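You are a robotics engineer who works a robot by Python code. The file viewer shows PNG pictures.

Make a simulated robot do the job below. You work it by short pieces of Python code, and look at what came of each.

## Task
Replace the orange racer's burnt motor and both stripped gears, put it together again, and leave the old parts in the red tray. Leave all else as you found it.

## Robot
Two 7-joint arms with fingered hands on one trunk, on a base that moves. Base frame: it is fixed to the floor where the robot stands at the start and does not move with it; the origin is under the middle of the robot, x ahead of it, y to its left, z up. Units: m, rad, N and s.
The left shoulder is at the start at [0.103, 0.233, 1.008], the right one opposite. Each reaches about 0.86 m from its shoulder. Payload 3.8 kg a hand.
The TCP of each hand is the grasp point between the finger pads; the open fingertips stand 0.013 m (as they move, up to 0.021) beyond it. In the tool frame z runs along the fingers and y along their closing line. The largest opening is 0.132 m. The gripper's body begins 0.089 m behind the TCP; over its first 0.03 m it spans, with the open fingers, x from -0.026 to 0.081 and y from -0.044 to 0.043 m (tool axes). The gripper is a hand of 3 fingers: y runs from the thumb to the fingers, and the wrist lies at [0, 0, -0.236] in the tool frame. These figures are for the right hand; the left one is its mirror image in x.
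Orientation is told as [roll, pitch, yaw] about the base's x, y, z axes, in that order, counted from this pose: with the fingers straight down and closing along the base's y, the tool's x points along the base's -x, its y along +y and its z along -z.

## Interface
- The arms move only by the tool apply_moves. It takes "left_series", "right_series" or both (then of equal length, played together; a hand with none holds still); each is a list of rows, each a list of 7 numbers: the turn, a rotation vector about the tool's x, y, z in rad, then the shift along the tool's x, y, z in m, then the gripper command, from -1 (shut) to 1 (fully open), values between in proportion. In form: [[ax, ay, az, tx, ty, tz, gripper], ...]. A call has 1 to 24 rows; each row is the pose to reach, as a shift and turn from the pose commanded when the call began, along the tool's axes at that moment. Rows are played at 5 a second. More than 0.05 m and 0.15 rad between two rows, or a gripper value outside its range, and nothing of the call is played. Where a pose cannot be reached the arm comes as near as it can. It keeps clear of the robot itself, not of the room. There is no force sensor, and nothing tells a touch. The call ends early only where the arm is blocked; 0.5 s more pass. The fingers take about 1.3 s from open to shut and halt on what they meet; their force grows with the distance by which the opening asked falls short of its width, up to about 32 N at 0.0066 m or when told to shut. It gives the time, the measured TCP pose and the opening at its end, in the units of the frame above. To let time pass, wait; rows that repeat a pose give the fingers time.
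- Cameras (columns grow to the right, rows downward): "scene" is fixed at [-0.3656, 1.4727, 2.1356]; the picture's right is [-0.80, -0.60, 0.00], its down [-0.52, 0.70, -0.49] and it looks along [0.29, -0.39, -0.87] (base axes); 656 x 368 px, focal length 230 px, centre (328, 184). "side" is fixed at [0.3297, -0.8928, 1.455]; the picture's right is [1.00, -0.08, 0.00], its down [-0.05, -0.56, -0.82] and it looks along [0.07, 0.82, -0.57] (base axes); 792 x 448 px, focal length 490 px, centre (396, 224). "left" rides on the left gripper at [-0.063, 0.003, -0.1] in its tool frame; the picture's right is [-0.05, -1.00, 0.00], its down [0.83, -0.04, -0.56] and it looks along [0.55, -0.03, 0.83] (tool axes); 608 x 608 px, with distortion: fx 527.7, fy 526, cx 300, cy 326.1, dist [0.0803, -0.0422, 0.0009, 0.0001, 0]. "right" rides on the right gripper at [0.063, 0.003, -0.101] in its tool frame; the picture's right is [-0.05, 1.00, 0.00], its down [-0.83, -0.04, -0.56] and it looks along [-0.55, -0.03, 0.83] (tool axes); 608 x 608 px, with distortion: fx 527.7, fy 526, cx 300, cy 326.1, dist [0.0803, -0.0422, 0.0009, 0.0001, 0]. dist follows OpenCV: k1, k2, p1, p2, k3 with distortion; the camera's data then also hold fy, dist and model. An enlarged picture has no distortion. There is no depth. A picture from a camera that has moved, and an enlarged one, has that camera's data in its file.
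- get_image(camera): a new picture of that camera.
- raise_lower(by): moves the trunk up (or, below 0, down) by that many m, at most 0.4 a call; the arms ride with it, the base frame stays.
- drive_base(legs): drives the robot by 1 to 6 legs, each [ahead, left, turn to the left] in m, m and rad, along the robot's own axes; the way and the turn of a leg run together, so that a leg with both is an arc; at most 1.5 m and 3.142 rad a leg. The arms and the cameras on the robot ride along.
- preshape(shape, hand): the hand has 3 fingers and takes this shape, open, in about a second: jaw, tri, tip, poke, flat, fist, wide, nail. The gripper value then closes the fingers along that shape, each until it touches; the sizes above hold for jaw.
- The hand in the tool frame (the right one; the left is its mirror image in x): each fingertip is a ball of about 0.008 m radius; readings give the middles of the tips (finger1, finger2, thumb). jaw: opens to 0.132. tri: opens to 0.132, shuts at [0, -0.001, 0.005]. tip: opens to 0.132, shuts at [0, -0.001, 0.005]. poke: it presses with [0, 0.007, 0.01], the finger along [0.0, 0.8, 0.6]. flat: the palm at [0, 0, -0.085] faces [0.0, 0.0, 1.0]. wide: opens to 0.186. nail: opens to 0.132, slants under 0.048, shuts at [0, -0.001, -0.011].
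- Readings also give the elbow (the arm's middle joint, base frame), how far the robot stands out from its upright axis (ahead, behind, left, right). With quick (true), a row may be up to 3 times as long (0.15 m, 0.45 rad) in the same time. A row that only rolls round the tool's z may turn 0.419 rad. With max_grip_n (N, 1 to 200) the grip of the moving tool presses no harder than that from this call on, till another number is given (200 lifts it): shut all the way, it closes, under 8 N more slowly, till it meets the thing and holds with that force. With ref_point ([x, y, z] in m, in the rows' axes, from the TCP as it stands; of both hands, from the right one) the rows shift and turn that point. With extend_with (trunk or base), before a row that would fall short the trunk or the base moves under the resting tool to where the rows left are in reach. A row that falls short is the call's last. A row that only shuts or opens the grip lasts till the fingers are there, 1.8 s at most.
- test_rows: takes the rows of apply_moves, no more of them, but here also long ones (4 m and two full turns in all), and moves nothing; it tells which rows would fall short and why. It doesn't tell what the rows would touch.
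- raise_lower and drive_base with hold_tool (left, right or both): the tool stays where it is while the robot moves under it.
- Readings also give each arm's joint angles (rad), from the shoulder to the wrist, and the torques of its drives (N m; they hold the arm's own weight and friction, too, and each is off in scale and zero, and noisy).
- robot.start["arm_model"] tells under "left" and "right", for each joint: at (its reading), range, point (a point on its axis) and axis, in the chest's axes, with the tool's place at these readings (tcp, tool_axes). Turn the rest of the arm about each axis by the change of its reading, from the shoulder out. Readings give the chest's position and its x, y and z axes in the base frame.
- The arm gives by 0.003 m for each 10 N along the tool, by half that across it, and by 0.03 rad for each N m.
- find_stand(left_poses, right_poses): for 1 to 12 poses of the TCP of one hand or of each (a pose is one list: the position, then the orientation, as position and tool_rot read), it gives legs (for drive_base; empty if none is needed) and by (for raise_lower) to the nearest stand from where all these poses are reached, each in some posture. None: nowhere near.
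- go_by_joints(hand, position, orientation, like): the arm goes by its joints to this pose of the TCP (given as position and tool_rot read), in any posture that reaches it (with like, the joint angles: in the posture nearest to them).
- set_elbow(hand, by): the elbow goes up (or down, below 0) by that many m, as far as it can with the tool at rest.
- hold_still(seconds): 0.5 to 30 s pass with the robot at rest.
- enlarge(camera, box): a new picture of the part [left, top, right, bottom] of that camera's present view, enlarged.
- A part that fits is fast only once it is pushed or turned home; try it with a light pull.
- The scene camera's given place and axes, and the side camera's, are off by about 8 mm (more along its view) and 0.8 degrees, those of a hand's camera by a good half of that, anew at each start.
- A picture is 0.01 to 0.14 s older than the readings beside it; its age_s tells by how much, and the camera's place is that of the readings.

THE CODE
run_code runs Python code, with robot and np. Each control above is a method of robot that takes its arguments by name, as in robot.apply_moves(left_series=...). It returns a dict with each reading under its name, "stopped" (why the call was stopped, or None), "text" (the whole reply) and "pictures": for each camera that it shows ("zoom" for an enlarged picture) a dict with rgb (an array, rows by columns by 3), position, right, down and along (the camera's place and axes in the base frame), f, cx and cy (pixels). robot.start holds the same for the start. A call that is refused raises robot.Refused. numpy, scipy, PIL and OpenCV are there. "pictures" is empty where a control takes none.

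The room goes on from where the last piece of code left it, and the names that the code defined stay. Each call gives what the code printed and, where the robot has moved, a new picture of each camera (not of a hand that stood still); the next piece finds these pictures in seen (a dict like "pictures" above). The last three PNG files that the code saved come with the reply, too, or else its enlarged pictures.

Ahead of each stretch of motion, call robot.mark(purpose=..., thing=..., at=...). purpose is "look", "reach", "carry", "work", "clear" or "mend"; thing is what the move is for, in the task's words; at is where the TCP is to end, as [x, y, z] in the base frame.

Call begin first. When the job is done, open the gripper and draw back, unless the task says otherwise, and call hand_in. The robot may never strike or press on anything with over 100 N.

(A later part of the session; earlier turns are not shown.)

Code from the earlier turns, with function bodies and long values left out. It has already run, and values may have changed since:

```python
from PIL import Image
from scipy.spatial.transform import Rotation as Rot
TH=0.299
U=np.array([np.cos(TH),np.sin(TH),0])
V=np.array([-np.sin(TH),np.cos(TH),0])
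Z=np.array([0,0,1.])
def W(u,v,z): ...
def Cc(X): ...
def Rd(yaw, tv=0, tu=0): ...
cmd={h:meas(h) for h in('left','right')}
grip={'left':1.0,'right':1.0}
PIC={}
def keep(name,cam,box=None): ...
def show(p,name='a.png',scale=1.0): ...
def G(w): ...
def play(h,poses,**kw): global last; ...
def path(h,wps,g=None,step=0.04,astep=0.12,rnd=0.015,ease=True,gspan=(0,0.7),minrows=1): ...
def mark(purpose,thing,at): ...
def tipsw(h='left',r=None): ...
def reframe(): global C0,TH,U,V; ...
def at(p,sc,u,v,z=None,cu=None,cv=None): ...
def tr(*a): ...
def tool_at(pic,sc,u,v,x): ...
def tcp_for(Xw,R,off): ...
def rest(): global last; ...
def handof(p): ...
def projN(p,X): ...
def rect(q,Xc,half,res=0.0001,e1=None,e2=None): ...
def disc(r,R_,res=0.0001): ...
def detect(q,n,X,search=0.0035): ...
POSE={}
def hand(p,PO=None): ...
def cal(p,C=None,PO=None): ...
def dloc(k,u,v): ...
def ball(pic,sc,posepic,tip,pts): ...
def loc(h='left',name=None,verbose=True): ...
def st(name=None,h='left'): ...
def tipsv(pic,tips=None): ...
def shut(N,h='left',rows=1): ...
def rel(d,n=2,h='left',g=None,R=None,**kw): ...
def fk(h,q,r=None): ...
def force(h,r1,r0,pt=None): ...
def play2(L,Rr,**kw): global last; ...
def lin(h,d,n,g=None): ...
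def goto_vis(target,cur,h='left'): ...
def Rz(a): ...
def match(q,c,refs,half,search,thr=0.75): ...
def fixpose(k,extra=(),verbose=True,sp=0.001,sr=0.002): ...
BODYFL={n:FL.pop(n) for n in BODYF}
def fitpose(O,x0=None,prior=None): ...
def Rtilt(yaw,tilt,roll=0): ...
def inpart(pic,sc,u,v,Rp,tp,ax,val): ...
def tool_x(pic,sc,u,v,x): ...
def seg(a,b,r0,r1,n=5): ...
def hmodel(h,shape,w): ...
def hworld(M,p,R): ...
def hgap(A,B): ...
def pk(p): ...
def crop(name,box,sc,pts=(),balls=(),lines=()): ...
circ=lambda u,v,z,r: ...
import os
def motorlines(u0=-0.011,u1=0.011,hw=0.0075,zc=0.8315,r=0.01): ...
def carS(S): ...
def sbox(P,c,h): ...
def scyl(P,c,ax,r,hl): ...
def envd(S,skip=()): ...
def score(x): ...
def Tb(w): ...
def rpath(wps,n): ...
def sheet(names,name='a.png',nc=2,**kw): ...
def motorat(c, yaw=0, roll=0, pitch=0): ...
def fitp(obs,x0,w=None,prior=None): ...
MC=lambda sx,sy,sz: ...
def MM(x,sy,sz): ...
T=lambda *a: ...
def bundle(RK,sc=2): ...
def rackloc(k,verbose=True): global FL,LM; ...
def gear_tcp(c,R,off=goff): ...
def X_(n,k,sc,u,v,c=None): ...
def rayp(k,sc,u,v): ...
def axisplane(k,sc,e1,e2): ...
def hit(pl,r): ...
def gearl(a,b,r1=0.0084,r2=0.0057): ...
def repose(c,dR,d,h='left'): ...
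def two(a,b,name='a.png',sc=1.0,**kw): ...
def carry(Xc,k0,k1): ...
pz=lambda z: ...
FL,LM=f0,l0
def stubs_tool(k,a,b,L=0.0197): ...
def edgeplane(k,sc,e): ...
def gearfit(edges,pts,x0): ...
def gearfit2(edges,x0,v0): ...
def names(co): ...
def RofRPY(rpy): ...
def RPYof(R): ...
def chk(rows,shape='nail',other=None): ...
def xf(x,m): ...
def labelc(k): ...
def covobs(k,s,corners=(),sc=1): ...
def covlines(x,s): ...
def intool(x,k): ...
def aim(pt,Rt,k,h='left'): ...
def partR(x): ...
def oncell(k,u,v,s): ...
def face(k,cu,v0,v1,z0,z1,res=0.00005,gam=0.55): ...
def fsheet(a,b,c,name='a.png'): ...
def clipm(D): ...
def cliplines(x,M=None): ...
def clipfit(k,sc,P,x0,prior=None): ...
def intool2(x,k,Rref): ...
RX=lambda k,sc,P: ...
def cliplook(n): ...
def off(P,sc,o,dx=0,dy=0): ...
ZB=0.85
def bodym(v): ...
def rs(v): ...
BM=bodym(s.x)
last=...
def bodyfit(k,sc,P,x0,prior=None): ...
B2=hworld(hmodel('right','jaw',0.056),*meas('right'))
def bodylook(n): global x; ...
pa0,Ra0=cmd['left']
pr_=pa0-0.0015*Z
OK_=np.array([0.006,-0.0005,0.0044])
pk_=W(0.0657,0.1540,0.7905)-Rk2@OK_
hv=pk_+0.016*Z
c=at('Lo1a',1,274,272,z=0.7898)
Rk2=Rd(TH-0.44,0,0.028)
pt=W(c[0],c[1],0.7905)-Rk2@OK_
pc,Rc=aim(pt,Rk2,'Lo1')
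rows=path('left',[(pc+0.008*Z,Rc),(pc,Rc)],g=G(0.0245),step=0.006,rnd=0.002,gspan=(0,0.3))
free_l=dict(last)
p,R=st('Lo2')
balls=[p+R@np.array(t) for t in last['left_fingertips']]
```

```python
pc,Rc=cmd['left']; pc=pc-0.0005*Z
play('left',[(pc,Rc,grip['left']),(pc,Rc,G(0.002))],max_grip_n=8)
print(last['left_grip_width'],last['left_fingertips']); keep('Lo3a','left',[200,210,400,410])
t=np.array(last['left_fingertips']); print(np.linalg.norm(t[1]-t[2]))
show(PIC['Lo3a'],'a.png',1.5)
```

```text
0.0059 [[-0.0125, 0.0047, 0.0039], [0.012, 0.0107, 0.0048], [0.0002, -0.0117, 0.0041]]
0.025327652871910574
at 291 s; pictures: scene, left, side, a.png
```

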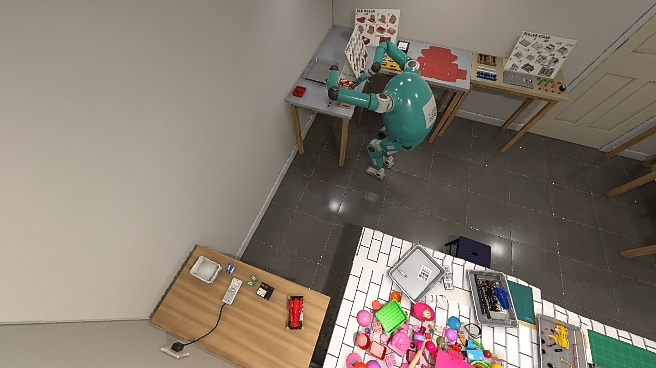

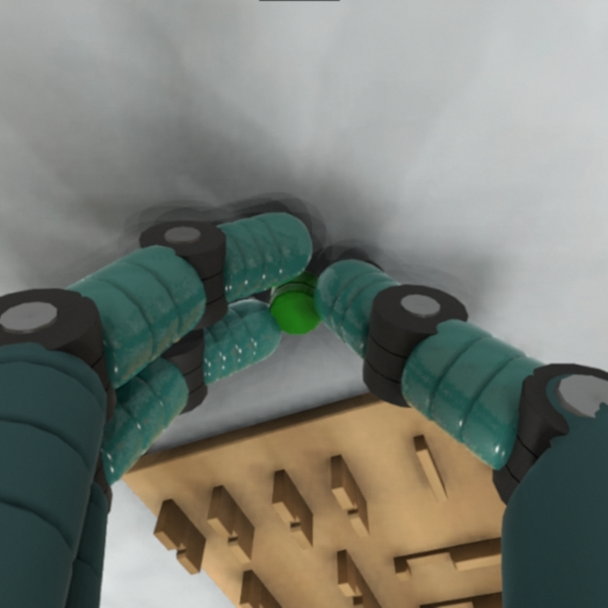

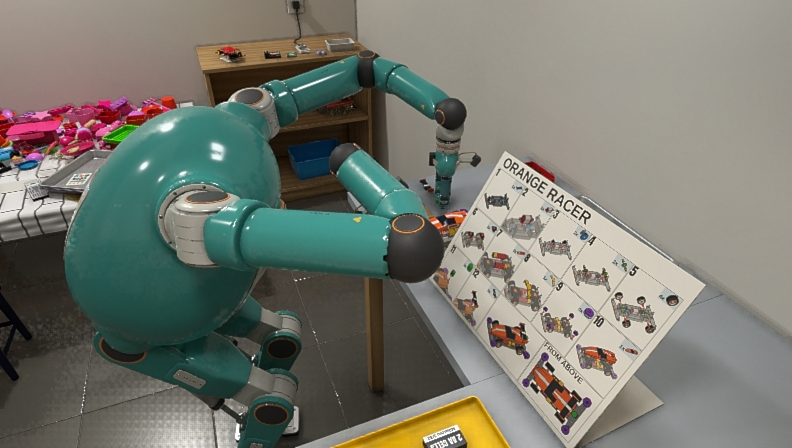

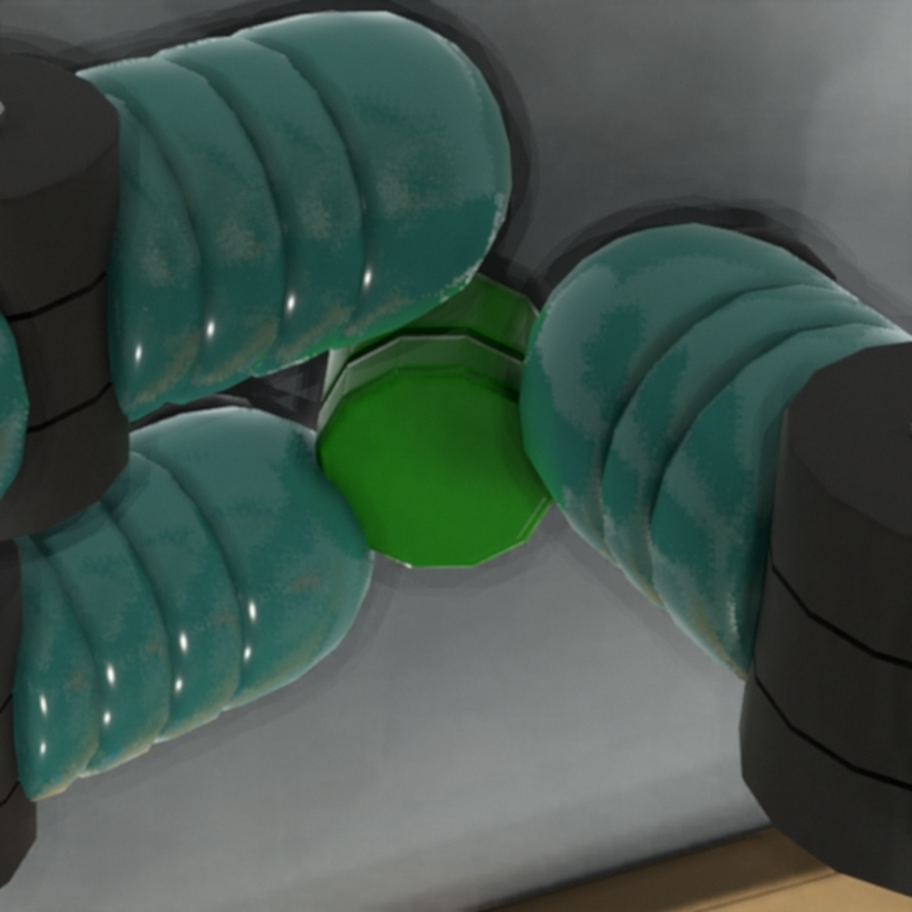

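```python
pc,Rc=cmd['left']; ol=np.array([0.0057,-0.0006,0.0043])
hv=W(0.0607,0,0.8603)-Rc@ol+0.0000*U-0.0008*V; print(Cc(hv))
rows=path('left',[(pc+0.035*Z,None),(W(0.072,0.11,0.872),None),(hv+0.012*V+0.018*Z,None),(hv+0.012*Z,None),(hv,None)],step=0.024,rnd=0.012)
chk(rows,'jaw',B2)
mark('carry','green lock',hv); play('left',rows)
FL.clear(); FL.update({n:(c,['Lk2','Lk1','Lw5','L3'],h) for n,(c,r_,h) in BODYFL.items()})
p,R=st('Lo4'); keep('Lo4a','left',[200,210,400,410]); keep('Ro4','right'); keep('Ro4a','right',[300,345,402,447]); free_l=dict(last)
Image.fromarray(np.hstack([crop('Lo4a',(0,0,608,608),1.5),crop('Ro4a',(0,0,608,608),1.5)])).save('a.png'); os.remove('_t.png')
```

```text
[ 0.0661 -0.0029  0.8645]
[0.071 0.152 0.799] 0.0 0.004 0.11 [(-0.0006, 'table'), (0.0534, 'roller11')]
[0.071 0.152 0.813] 0.0 0.013 0.1085 [(0.0128, 'table'), (0.0565, 'roller11')]
[0.071 0.148 0.833] 0.0 0.021 0.1056 [(0.0329, 'table'), (0.062, 'roller11')]
[0.072 0.132 0.85 ] 0.0 0.023 0.1004 [(0.05, 'table'), (0.058, 'roller11')]
[0.072 0.115 0.866] 0.0 0.024 0.0992 [(0.0543, 'roller11'), (0.0607, 'wheel11')]
[0.071 0.094 0.874] 0.0 0.022 0.0975 [(0.0433, 'roller11'), (0.0497, 'wheel11')]
[0.07  0.071 0.876] 0.0 0.024 0.095 [(0.0325, 'roller11'), (0.0359, 'wheel11')]
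[0.068 0.047 0.879] 0.0 0.024 0.0944 [(0.0292, 'wheel11'), (0.0328, 'roller11')]
[0.067 0.024 0.881] 0.0 0.024 0.0945 [(0.024, 'post'), (0.0302, 'wheel11')]
[0.066 0.003 0.879] 0.0 0.021 0.0948 [(0.0188, 'post'), (0.0285, 'wheel11')]
[ 0.066 -0.003  0.869] 0.0 0.011 0.095 [(0.011, 'post'), (0.0225, 'wheel11')]
[ 0.066 -0.003  0.865] 0.0 0.004 0.0948 [(0.007, 'post'), (0.0183, 'wall1')]
 marks ['rM', 'hrM1', 'ckP', 'ckM', 'ck2P', 'ck2M', 'stP'] res [0.5 0.6 0.7] corr [-0.0012  0.0008 -0.0034  0.0001  0.0005 -0.0004]
t 293.5 vis [ 0.0657 -0.0018  0.864 ] read [ 0.065  -0.0029  0.8636] cmd [ 0.0661 -0.0029  0.8645] rpy [ 0.0297  0.0182 -0.1393] w 0.0045
 tips tool [[-0.0125, 0.0047, 0.0039], [0.0124, 0.0111, 0.0062], [0.0002, -0.0117, 0.0041]] car [[0.079, -0.0027, 0.8601], [0.0592, 0.0137, 0.8584], [0.0606, -0.0122, 0.8596]]
 tau [17.95, 5.77, 5.85, -1.13, -0.18, -0.07, 0.0] q [2.325, 0.649, -1.461, 1.18, -1.325, 1.628, -0.682]
at 294 s; pictures: scene, left, side, a.png
```

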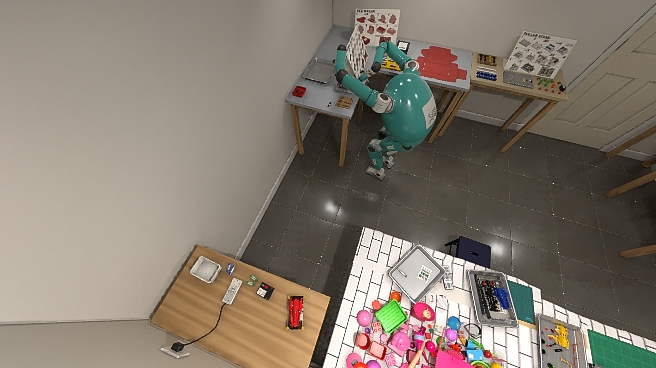

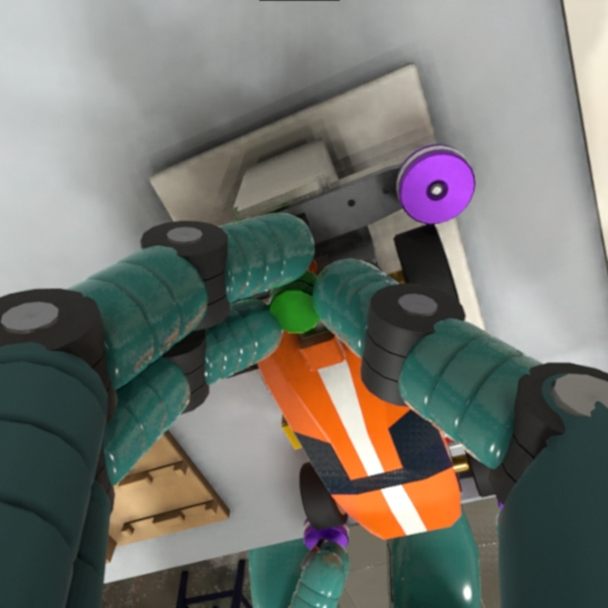

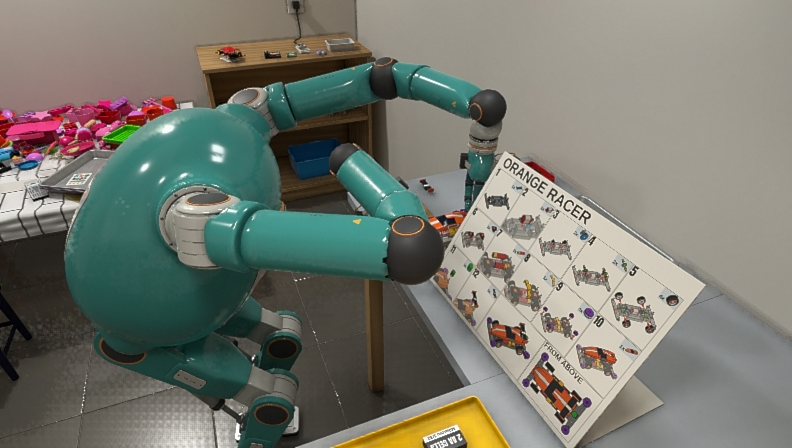

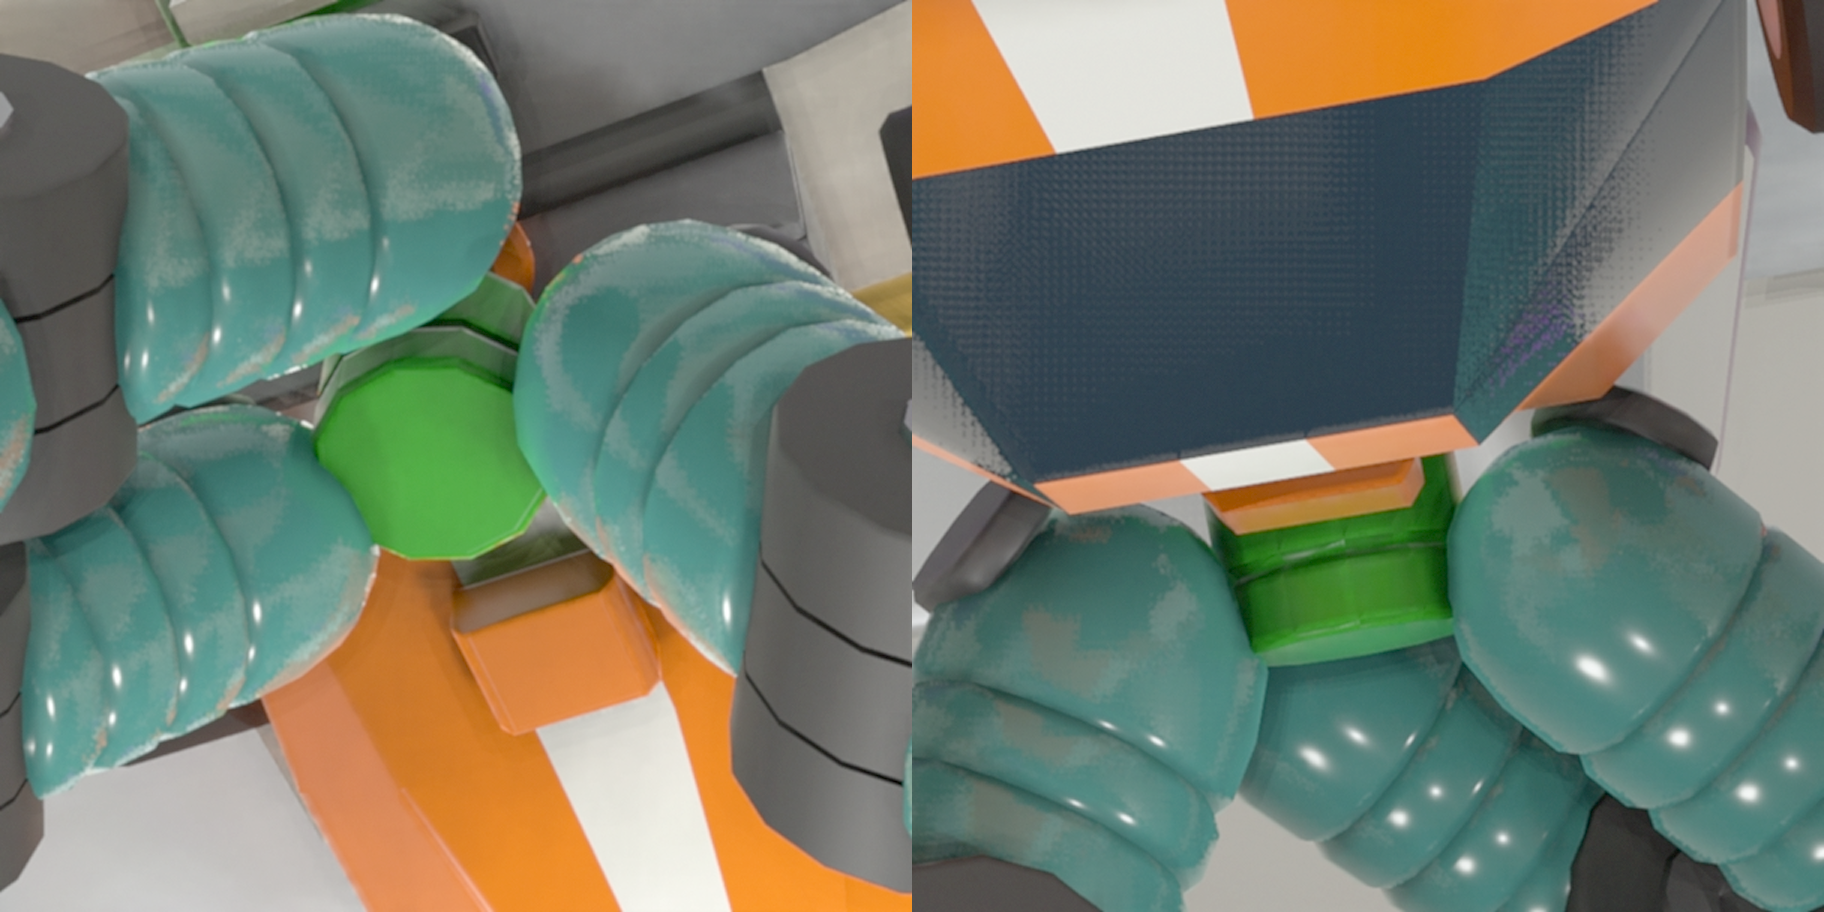

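```python
bp=lambda n:(BM[n][0],BM[n][1],BM[n][2]+ZB)
FLs=dict(FL); FL.clear()
fixpose('Ro4',extra=[X_(n,'Ro4a',1.5,*uv,bp(n)) for n,uv in dict(stP=(341,119),stM=(144,153),ckP=(541,415),ckM=(122,483),ck2P=(565,443),ck2M=(155,515)).items()],sp=0.002,sr=0.01)
FL.update(FLs)
print('tri',tr(('Lo4a',1.5,431,458),('Ro4a',1.5,453,642)))
print('right only',at('Ro4a',1.5,453,642,cu=0.061),'bottom sides',at('Ro4a',1.5,291,497,cu=0.061),at('Ro4a',1.5,543,455,cu=0.061),'top sides',at('Ro4a',1.5,340,652,cu=0.061))
for z in (0.8595,0.860,0.8605): print(at('Lo4a',1.5,431,458,z=z))
for k,kk,uv in (('Lk2','Lk2z',(299,363)),('Lk1','Lk1z',(309,272))):
    fixpose(k); print(k,at(kk,1,*uv,z=0.8515))
print(tr(('Lk2z',1,299,363),('Lk1z',1,309,272)))
for n,uv in dict(pgRP=(455,632),pgRM=(621,583),pgFP=(508,733),pgFM=(660,684)).items(): print(n,at('Lo4a',1.5,*uv,z=0.8553))
def cyl(c,h=0.0103,r=0.0063): 
    A=np.linspace(0,2*np.pi,37); return [[W(c[0]+r*np.cos(a),c[1]+r*np.sin(a),c[2]-dz) for a in A] for dz in (0,h)]
c=tr(('Lo4a',1.5,431,458),('Ro4a',1.5,453,642))[0]
Image.fromarray(np.hstack([crop('Lo4a',(0,0,608,608),1.5,lines=cyl(c)+cyl((0.061,0,0.841),0.001,0.0048)[:1]),crop('Ro4a',(0,0,608,608),1.5,lines=cyl(c))])).save('a.png'); os.remove('_t.png')
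```

```text
marks ['fP', 'fM', 'hfP1', 'hfM1', 'hfP2', 'stP', 'stM', 'ckP', 'ckM', 'ck2P', 'ck2M'] res [1.  1.3 1.6] corr [ 0.0032  0.0058 -0.0011  0.0001  0.0003  0.0006]
tri (array([0.0615, 0.0001, 0.8605]), [0.0003, 0.0003])
right only [0.061  0.0004 0.8606] bottom sides [ 0.061  -0.0065  0.8521] [0.061  0.0065 0.8521] top sides [ 0.061  -0.0053  0.8602]
[0.061  0.0001 0.8595]
[ 0.0613 -0.0001  0.86  ]
[ 0.0616 -0.0002  0.8605]
 marks ['rM', 'fP', 'hrM1', 'ckP', 'ckM', 'ck2P', 'ck2M', 'stP', 'stM'] res [0.8 0.8 0.8] corr [ 0.0003  0.0012 -0.0031  0.0003  0.0003 -0.0013]
Lk2 [ 0.0616 -0.0003  0.8515]
 marks ['rM', 'fP', 'fM', 'hrM1', 'ckP', 'ckM', 'ck2P', 'ck2M', 'stP', 'stM'] res [0.7 0.8 0.8] corr [ 0.0001  0.0033 -0.0054 -0.0009 -0.0007 -0.0006]
Lk1 [ 0.0615 -0.0002  0.8515]
(array([ 0.0611, -0.0001,  0.8508]), [0.0, 0.0])
pgRP [0.047  0.0046 0.8553]
pgRM [ 0.0468 -0.0054  0.8553]
pgFP [0.0389 0.0046 0.8553]
pgFM [ 0.0392 -0.005   0.8553]
at 294 s; pictures: a.png
```

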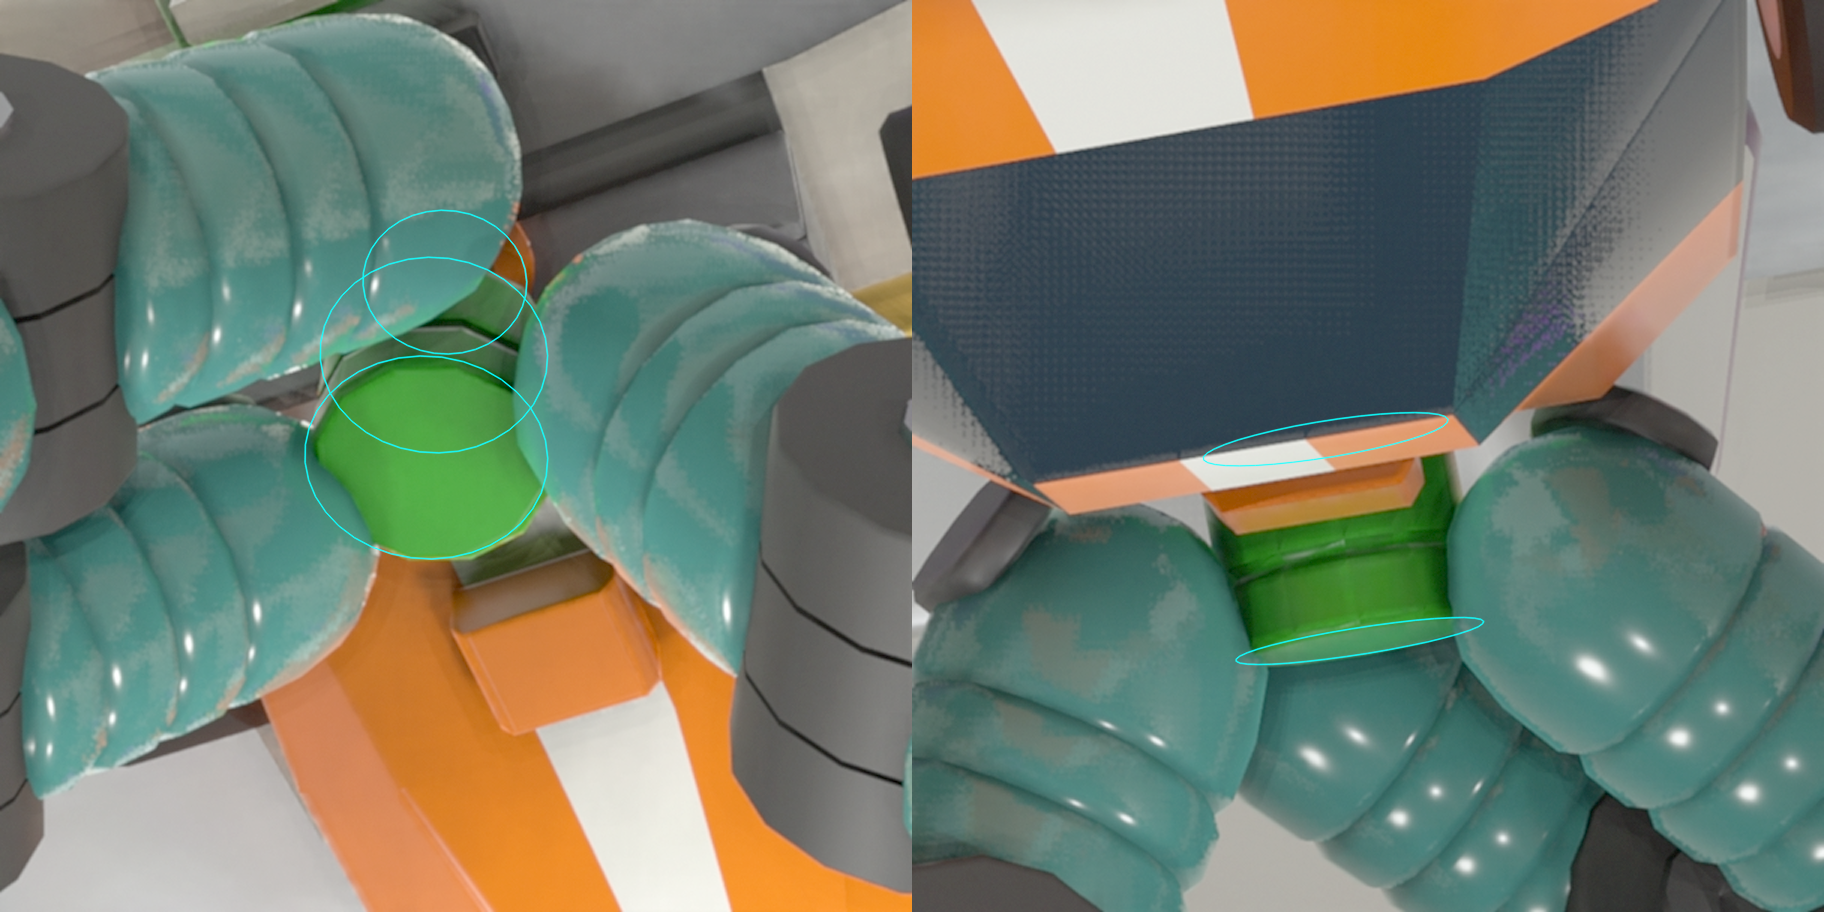

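```python
pa0,Ra0=cmd['left']; p1=pa0-0.0003*U-0.0002*V-0.0088*Z
mark('carry','green lock',p1)
play('left',path('left',[(p1+0.007*Z,Ra0),(p1,Ra0)],step=0.004,rnd=0.001,minrows=4))
def locklook(n):
    k='Lo%d'%n; p,R=st(k); print(force('left',last,free_l)); keep(k+'a','left',[200,210,400,410]); keep('Ro%da'%n,'right',[300,345,402,447]); POSE[pk(PIC['Ro%da'%n])]=POSE[pk(PIC['Ro4'])]
    sl=cyl((0.0613,-0.0002,0.8511))
    Image.fromarray(np.hstack([crop(k+'a',(0,0,608,608),1.5,lines=sl),crop('Ro%da'%n,(0,0,608,608),1.5,lines=sl[:1],pts=[W(*bp(m)) for m in ('ckP','ckM','ck2P','ck2M')])])).save('a.png'); os.remove('_t.png')
locklook(5)
```

```text
marks ['rM', 'hrM1', 'ckP', 'ckM', 'ck2P', 'ck2M', 'stP'] res [0.8 0.9 1.1] corr [-0.0008  0.0006 -0.0013  0.0001  0.0001 -0.0002]
t 294.8 vis [ 0.0669 -0.0023  0.8567] read [ 0.0651 -0.0039  0.8562] cmd [ 0.0658 -0.0031  0.8557] rpy [ 0.0258  0.0144 -0.1393] w 0.0056
 tips tool [[-0.0119, 0.003, 0.003], [0.0118, 0.0122, 0.0046], [-0.0004, -0.0116, 0.0026]] car [[0.079, -0.0045, 0.8536], [0.0614, 0.0139, 0.8526], [0.0623, -0.0129, 0.8538]]
 tau [15.61, 3.75, 4.44, -0.59, 0.26, 0.28, -0.09] q [2.313, 0.649, -1.463, 1.185, -1.333, 1.614, -0.679]
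[-2.2  1.  -4.5]
at 295 s; pictures: scene, left, side, a.png
```

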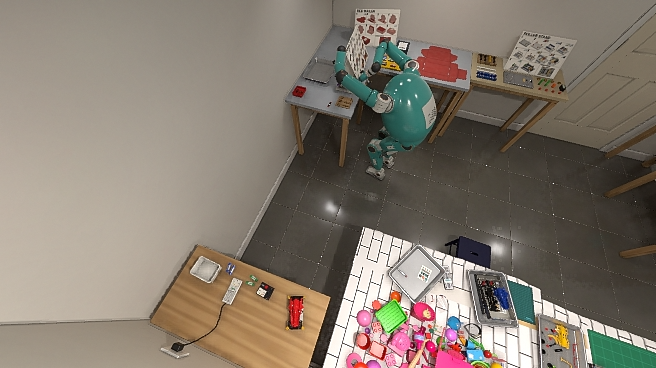

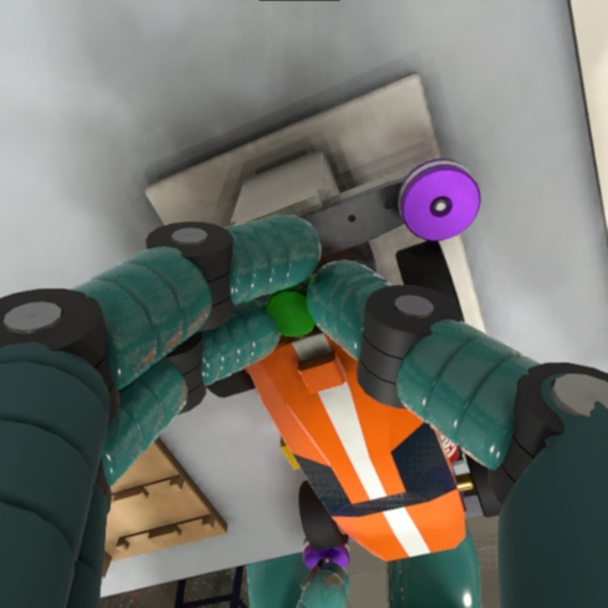

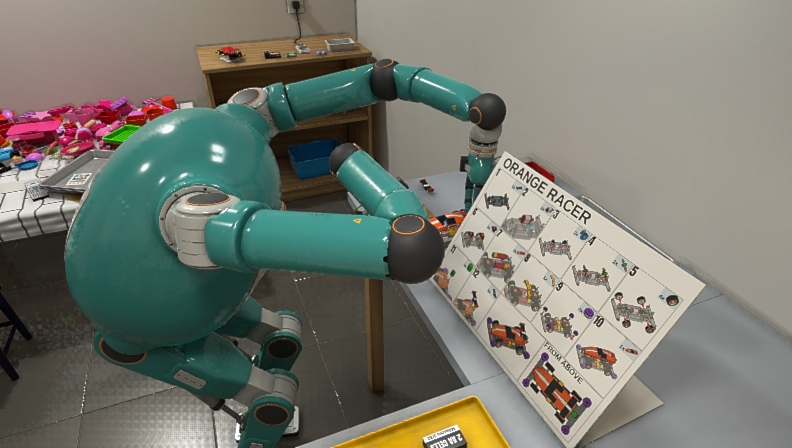

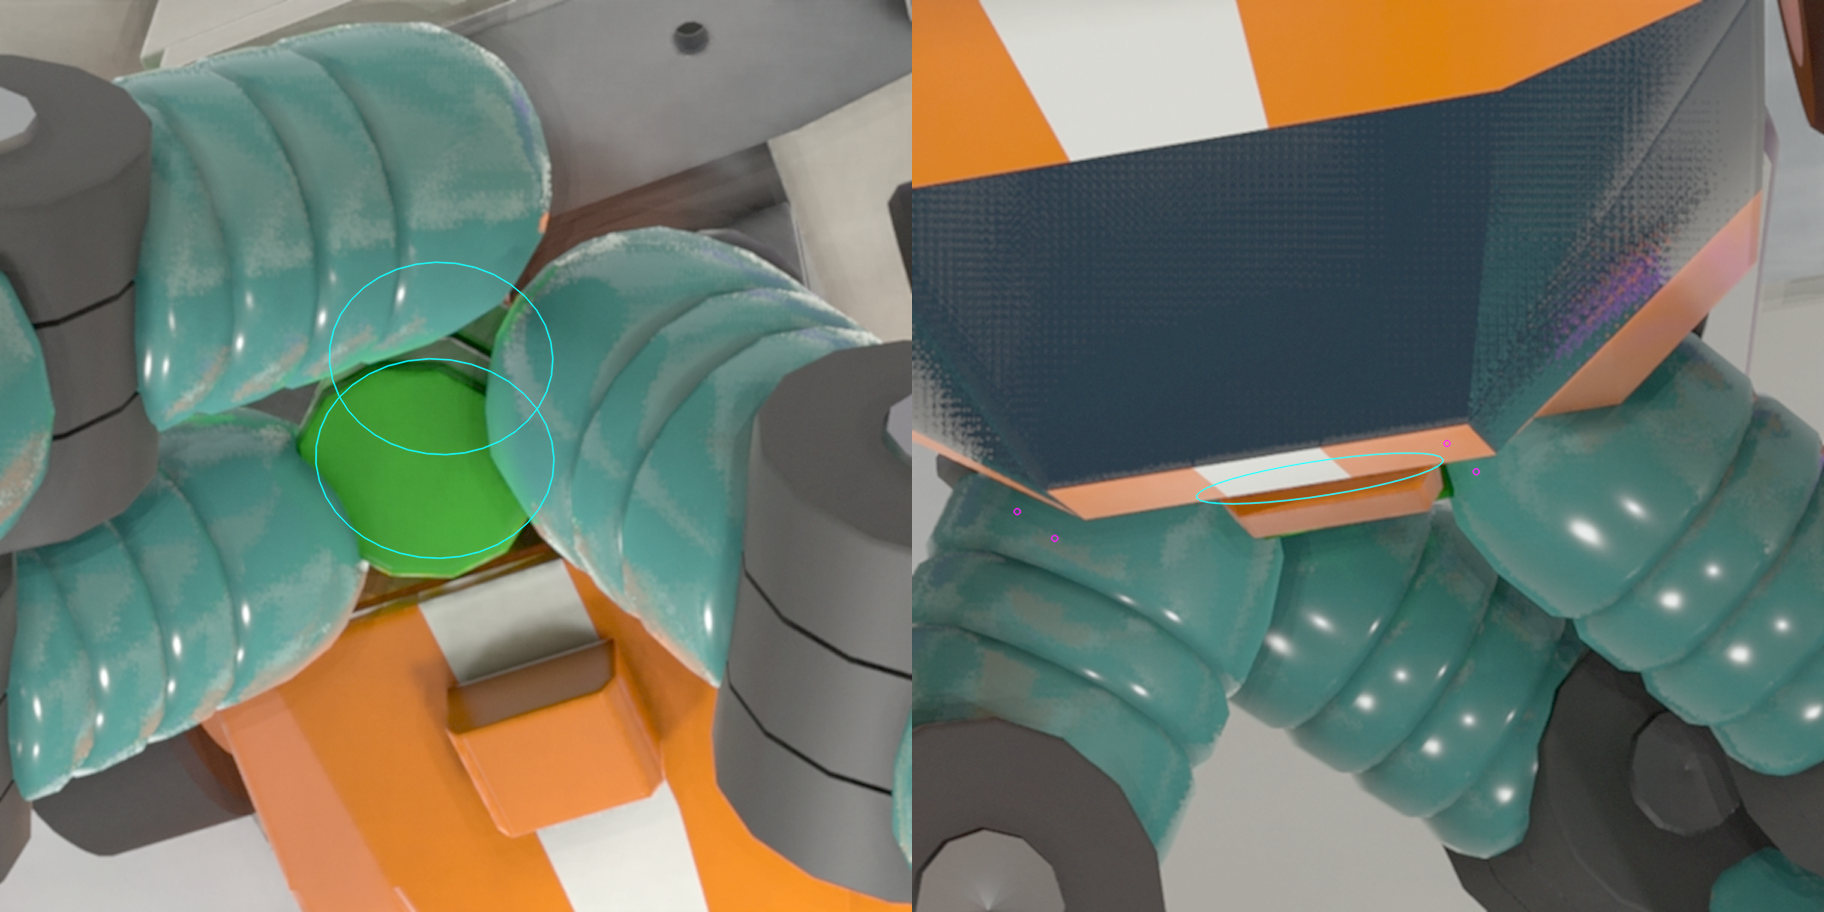

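```python
FL.clear(); keep('Ro5','right')
fixpose('Ro5',extra=[X_(n,'Ro5a',1.5,*uv,bp(n)) for n,uv in dict(stP=(356,128),stM=(159,160),ckP=(556,424),ckM=(137,490),ck2P=(583,454),ck2M=(172,520)).items()],sp=0.002,sr=0.01)
FL.update(FLs)
for n,uv in dict(pgRP=(451,737),pgRM=(617,686),pgFP=(505,836),pgFM=(662,786)).items(): print(n,at('Lo5a',1.5,*uv,z=0.8553))
for n,uv in dict(tsP=(419,603),tsM=(563,559)).items(): print(n,at('Lo5a',1.5,*uv,z=0.8512))
for z in (0.851,0.852,0.853,0.854): print(at('Lo5a',1.5,418,470,z=z))
print('R',at('Ro5a',1.5,537,497,cu=0.061),at('Ro5a',1.5,372,537,cu=0.066))
keep('Lo5b','left',[242,262,344,364]); keep('Lo4x','side',[430,170,562,245])
for k in ('Ro4','Ro5'): print(k,Cc(cal(k)['position']),Cc(PIC[k]['position']))
for k in ('Lo4','Lo5'): print(k,Cc(cal(k)['position']),Cc(PIC[k]['position']))
Image.fromarray(crop('Lo5b',(0,0,608,608),1.5)).save('a.png'); os.remove('_t.png'); show(PIC['Lo4x'],'b.png')
```

```text
marks ['fP', 'fM', 'hfP1', 'hfM1', 'hfP2', 'stP', 'stM', 'ckP', 'ckM', 'ck2P', 'ck2M'] res [1.  1.4 1.5] corr [ 0.0029  0.0007 -0.0009  0.      0.0009 -0.0003]
pgRP [0.0467 0.0047 0.8553]
pgRM [ 0.0467 -0.005   0.8553]
pgFP [0.0388 0.0047 0.8553]
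pgFM [ 0.0392 -0.0049  0.8553]
tsP [0.053  0.0042 0.8512]
tsM [ 0.0529 -0.0043  0.8512]
[0.061  0.0009 0.851 ]
[0.0616 0.0006 0.852 ]
[0.0622 0.0003 0.853 ]
[ 0.0628 -0.      0.854 ]
R [0.061  0.0048 0.8536] [ 0.066  -0.0041  0.8537]
Ro4 [-0.1791  0.0117  0.8859] [-0.1771  0.0141  0.8877]
Ro5 [-0.1788  0.0128  0.8855] [-0.1761  0.0152  0.8866]
Lo4 [ 0.1234 -0.0304  0.9644] [ 0.1246 -0.0294  0.9628]
Lo5 [ 0.1244 -0.0304  0.9573] [ 0.1254 -0.0292  0.9561]
at 295 s; pictures: a.png, b.png
```

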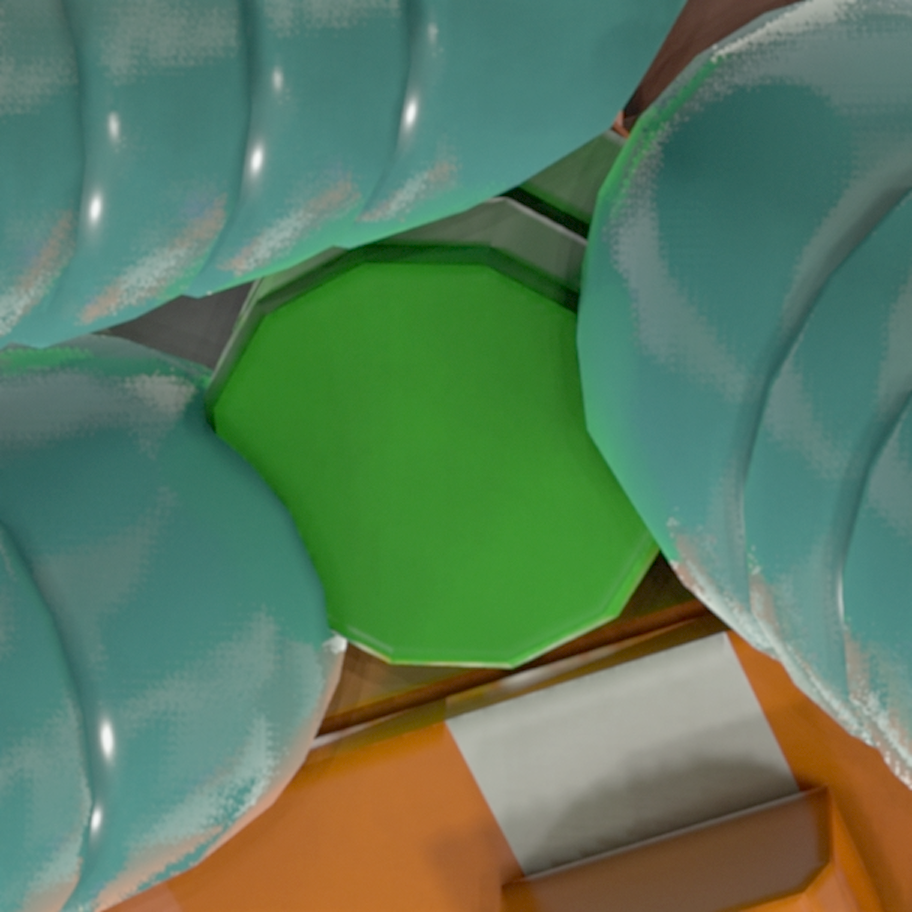

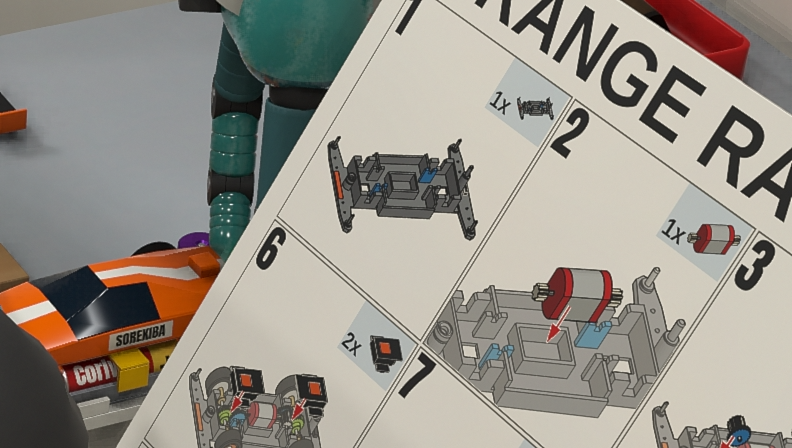

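```python
pa0,Ra0=cmd['left']; pe=pa0+0.0015*Z+0.0012*U
Rk3=Rot.from_rotvec(-0.03*Z).as_matrix()@Ra0; pg=W(0.0686,-0.0040,0.8555)
mark('mend','green lock',pg)
play('left',[(pe,Ra0,grip['left']),(pe,Ra0,G(0.0135))]); print(last['left_grip_width'],last['left_fingertips'])
keep('Lo6a','left',[200,210,400,410]); show(PIC['Lo6a'],'b.png')
play('left',[((pe+pg)/2+0.001*U+0.0004*Z,Rk3,grip['left']),(pg,Rk3,grip['left'])])
free_l=dict(last); locklook(7)
```

```text
0.0125 [[-0.0112, 0.0056, 0.0025], [0.0116, 0.0157, 0.0059], [0.0001, -0.0137, 0.0035]]
 marks ['rM', 'hrM1', 'ckP', 'ck2P', 'ck2M', 'stP'] res [0.6 0.8 1.9] corr [-0.0015  0.0005 -0.0045 -0.0017  0.0003 -0.0004]
t 297.2 vis [ 0.069  -0.0026  0.8556] read [ 0.0687 -0.0035  0.8548] cmd [ 0.0686 -0.004   0.8555] rpy [ 0.0286  0.0137 -0.1682] w 0.0137
 tips tool [[-0.0112, 0.0056, 0.0025], [0.0116, 0.0157, 0.0059], [0.0005, -0.0177, 0.0033]] car [[0.0815, -0.0026, 0.8531], [0.0657, 0.0168, 0.8503], [0.0606, -0.0181, 0.8518]]
 tau [16.74, 4.57, 5.55, -1.01, 0.0, -0.01, -0.01] q [2.311, 0.644, -1.463, 1.173, -1.339, 1.614, -0.717]
[0. 0. 0.]
at 297 s; pictures: scene, left, side, b.png, a.png
```

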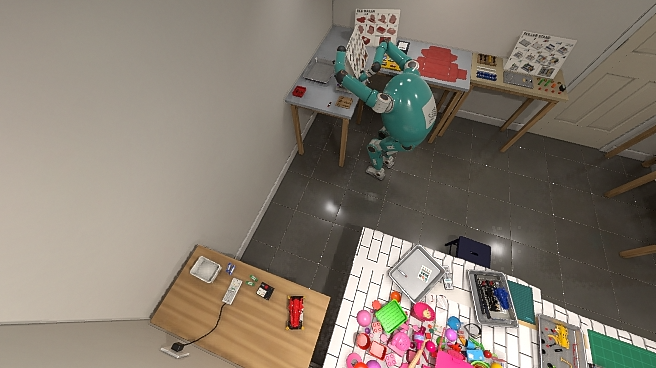

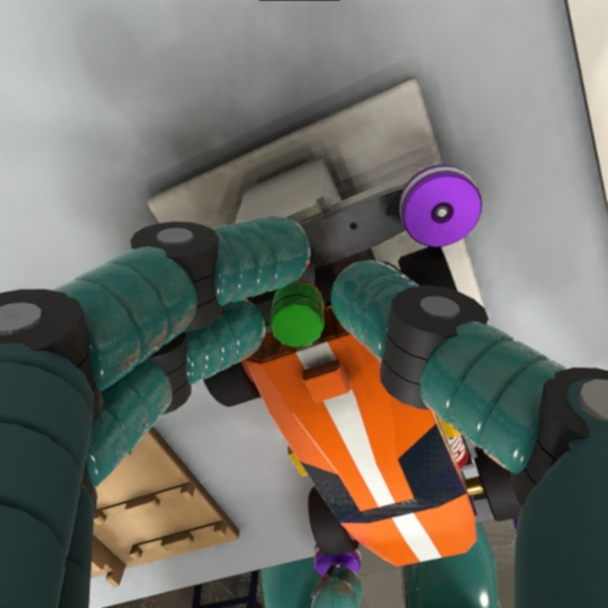

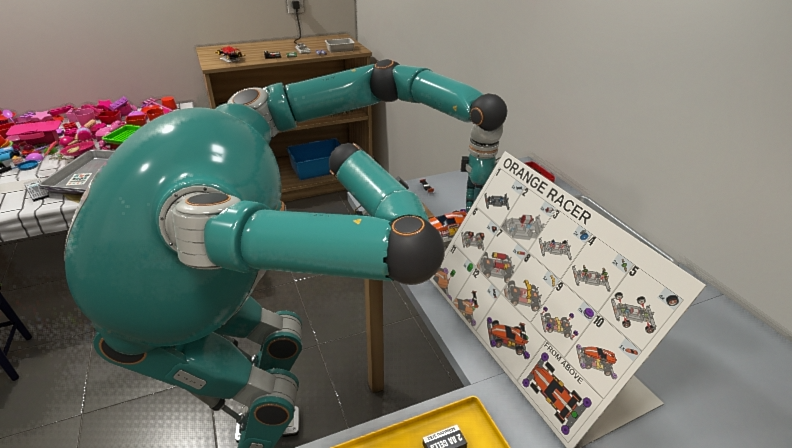

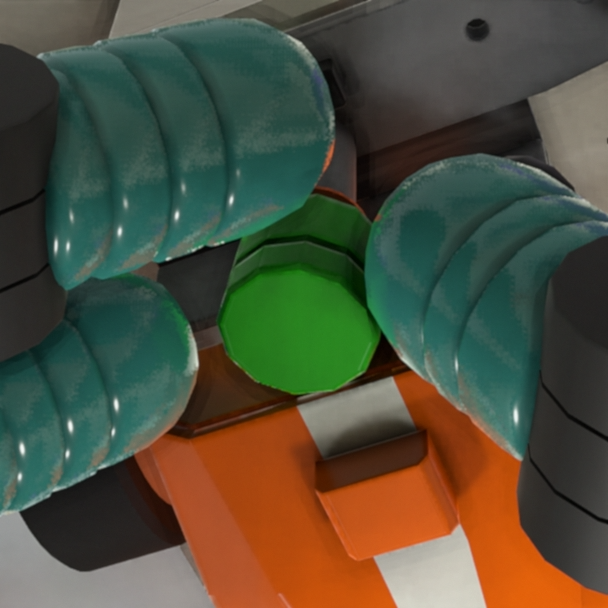

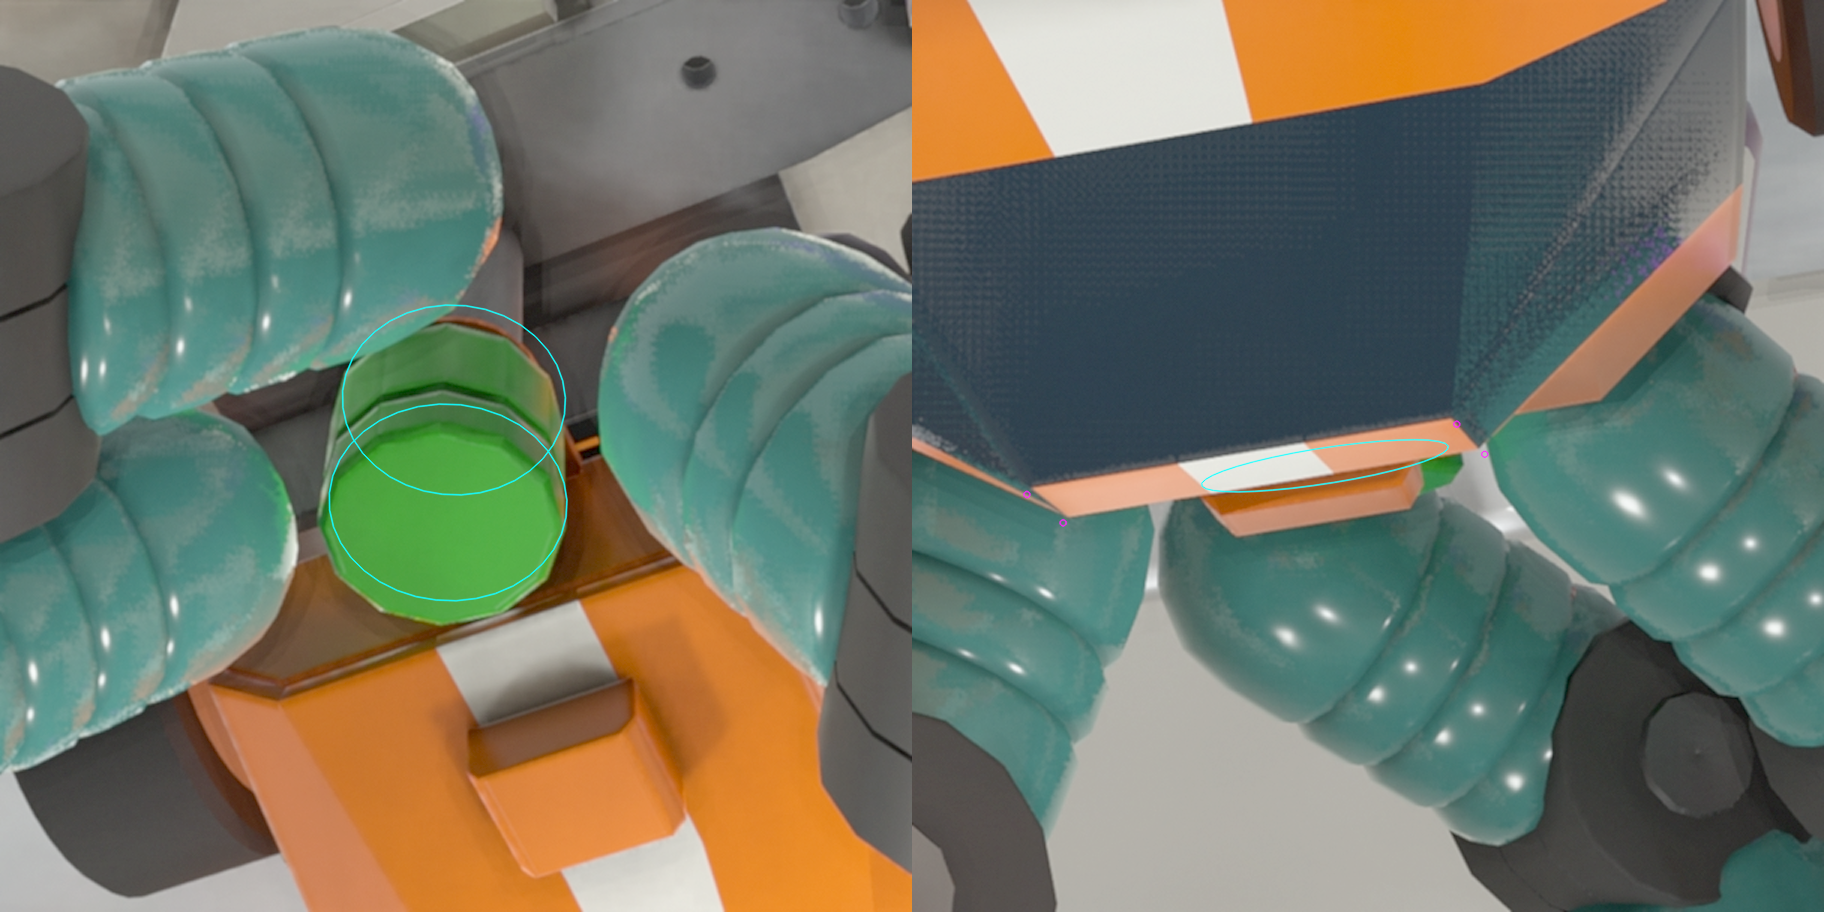

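```python
pa0,Ra0=cmd['left']; pg=pa0-0.0007*U+0.0003*V-0.0005*Z
mark('mend','green lock',pg)
play('left',[(pg,Ra0,G(0.010)),(pg,Ra0,G(0.002))],max_grip_n=12); print(last['left_grip_width'],last['left_fingertips'])
keep('Lo8a','left',[200,210,400,410]); show(PIC['Lo8a'],'b.png')
mark('work','green lock',pg-0.0055*Z)
play('left',[(pg-d*Z,Ra0,grip['left']) for d in (0.0014,0.0035,0.0055)])
locklook(9)
```

```text
0.0062 [[-0.0116, 0.0004, 0.0013], [0.0123, 0.0115, 0.005], [-0.0001, -0.0097, 0.0038]]
 marks ['rM', 'hrM1', 'ckP', 'ck2P', 'ck2M', 'stP'] res [0.6 0.6 1.1] corr [-0.0008  0.0004 -0.0023 -0.0009 -0.0003 -0.0019]
t 299.4 vis [ 0.0691 -0.0032  0.8516] read [ 0.0679 -0.0046  0.8515] cmd [ 0.0679 -0.0037  0.8495] rpy [ 0.0279  0.0118 -0.1708] w 0.0035
 tips tool [[-0.0117, -0.0007, 0.0028], [0.0118, 0.0103, 0.0053], [-0.0001, -0.0097, 0.0038]] car [[0.0792, -0.009, 0.8487], [0.0633, 0.0115, 0.8467], [0.0648, -0.0117, 0.8475]]
 tau [15.32, 3.52, 4.25, -0.39, 0.39, 0.39, -0.03] q [2.304, 0.644, -1.464, 1.18, -1.344, 1.607, -0.714]
[-2.   1.3 -2.9]
at 299 s; pictures: scene, left, side, b.png, a.png
```

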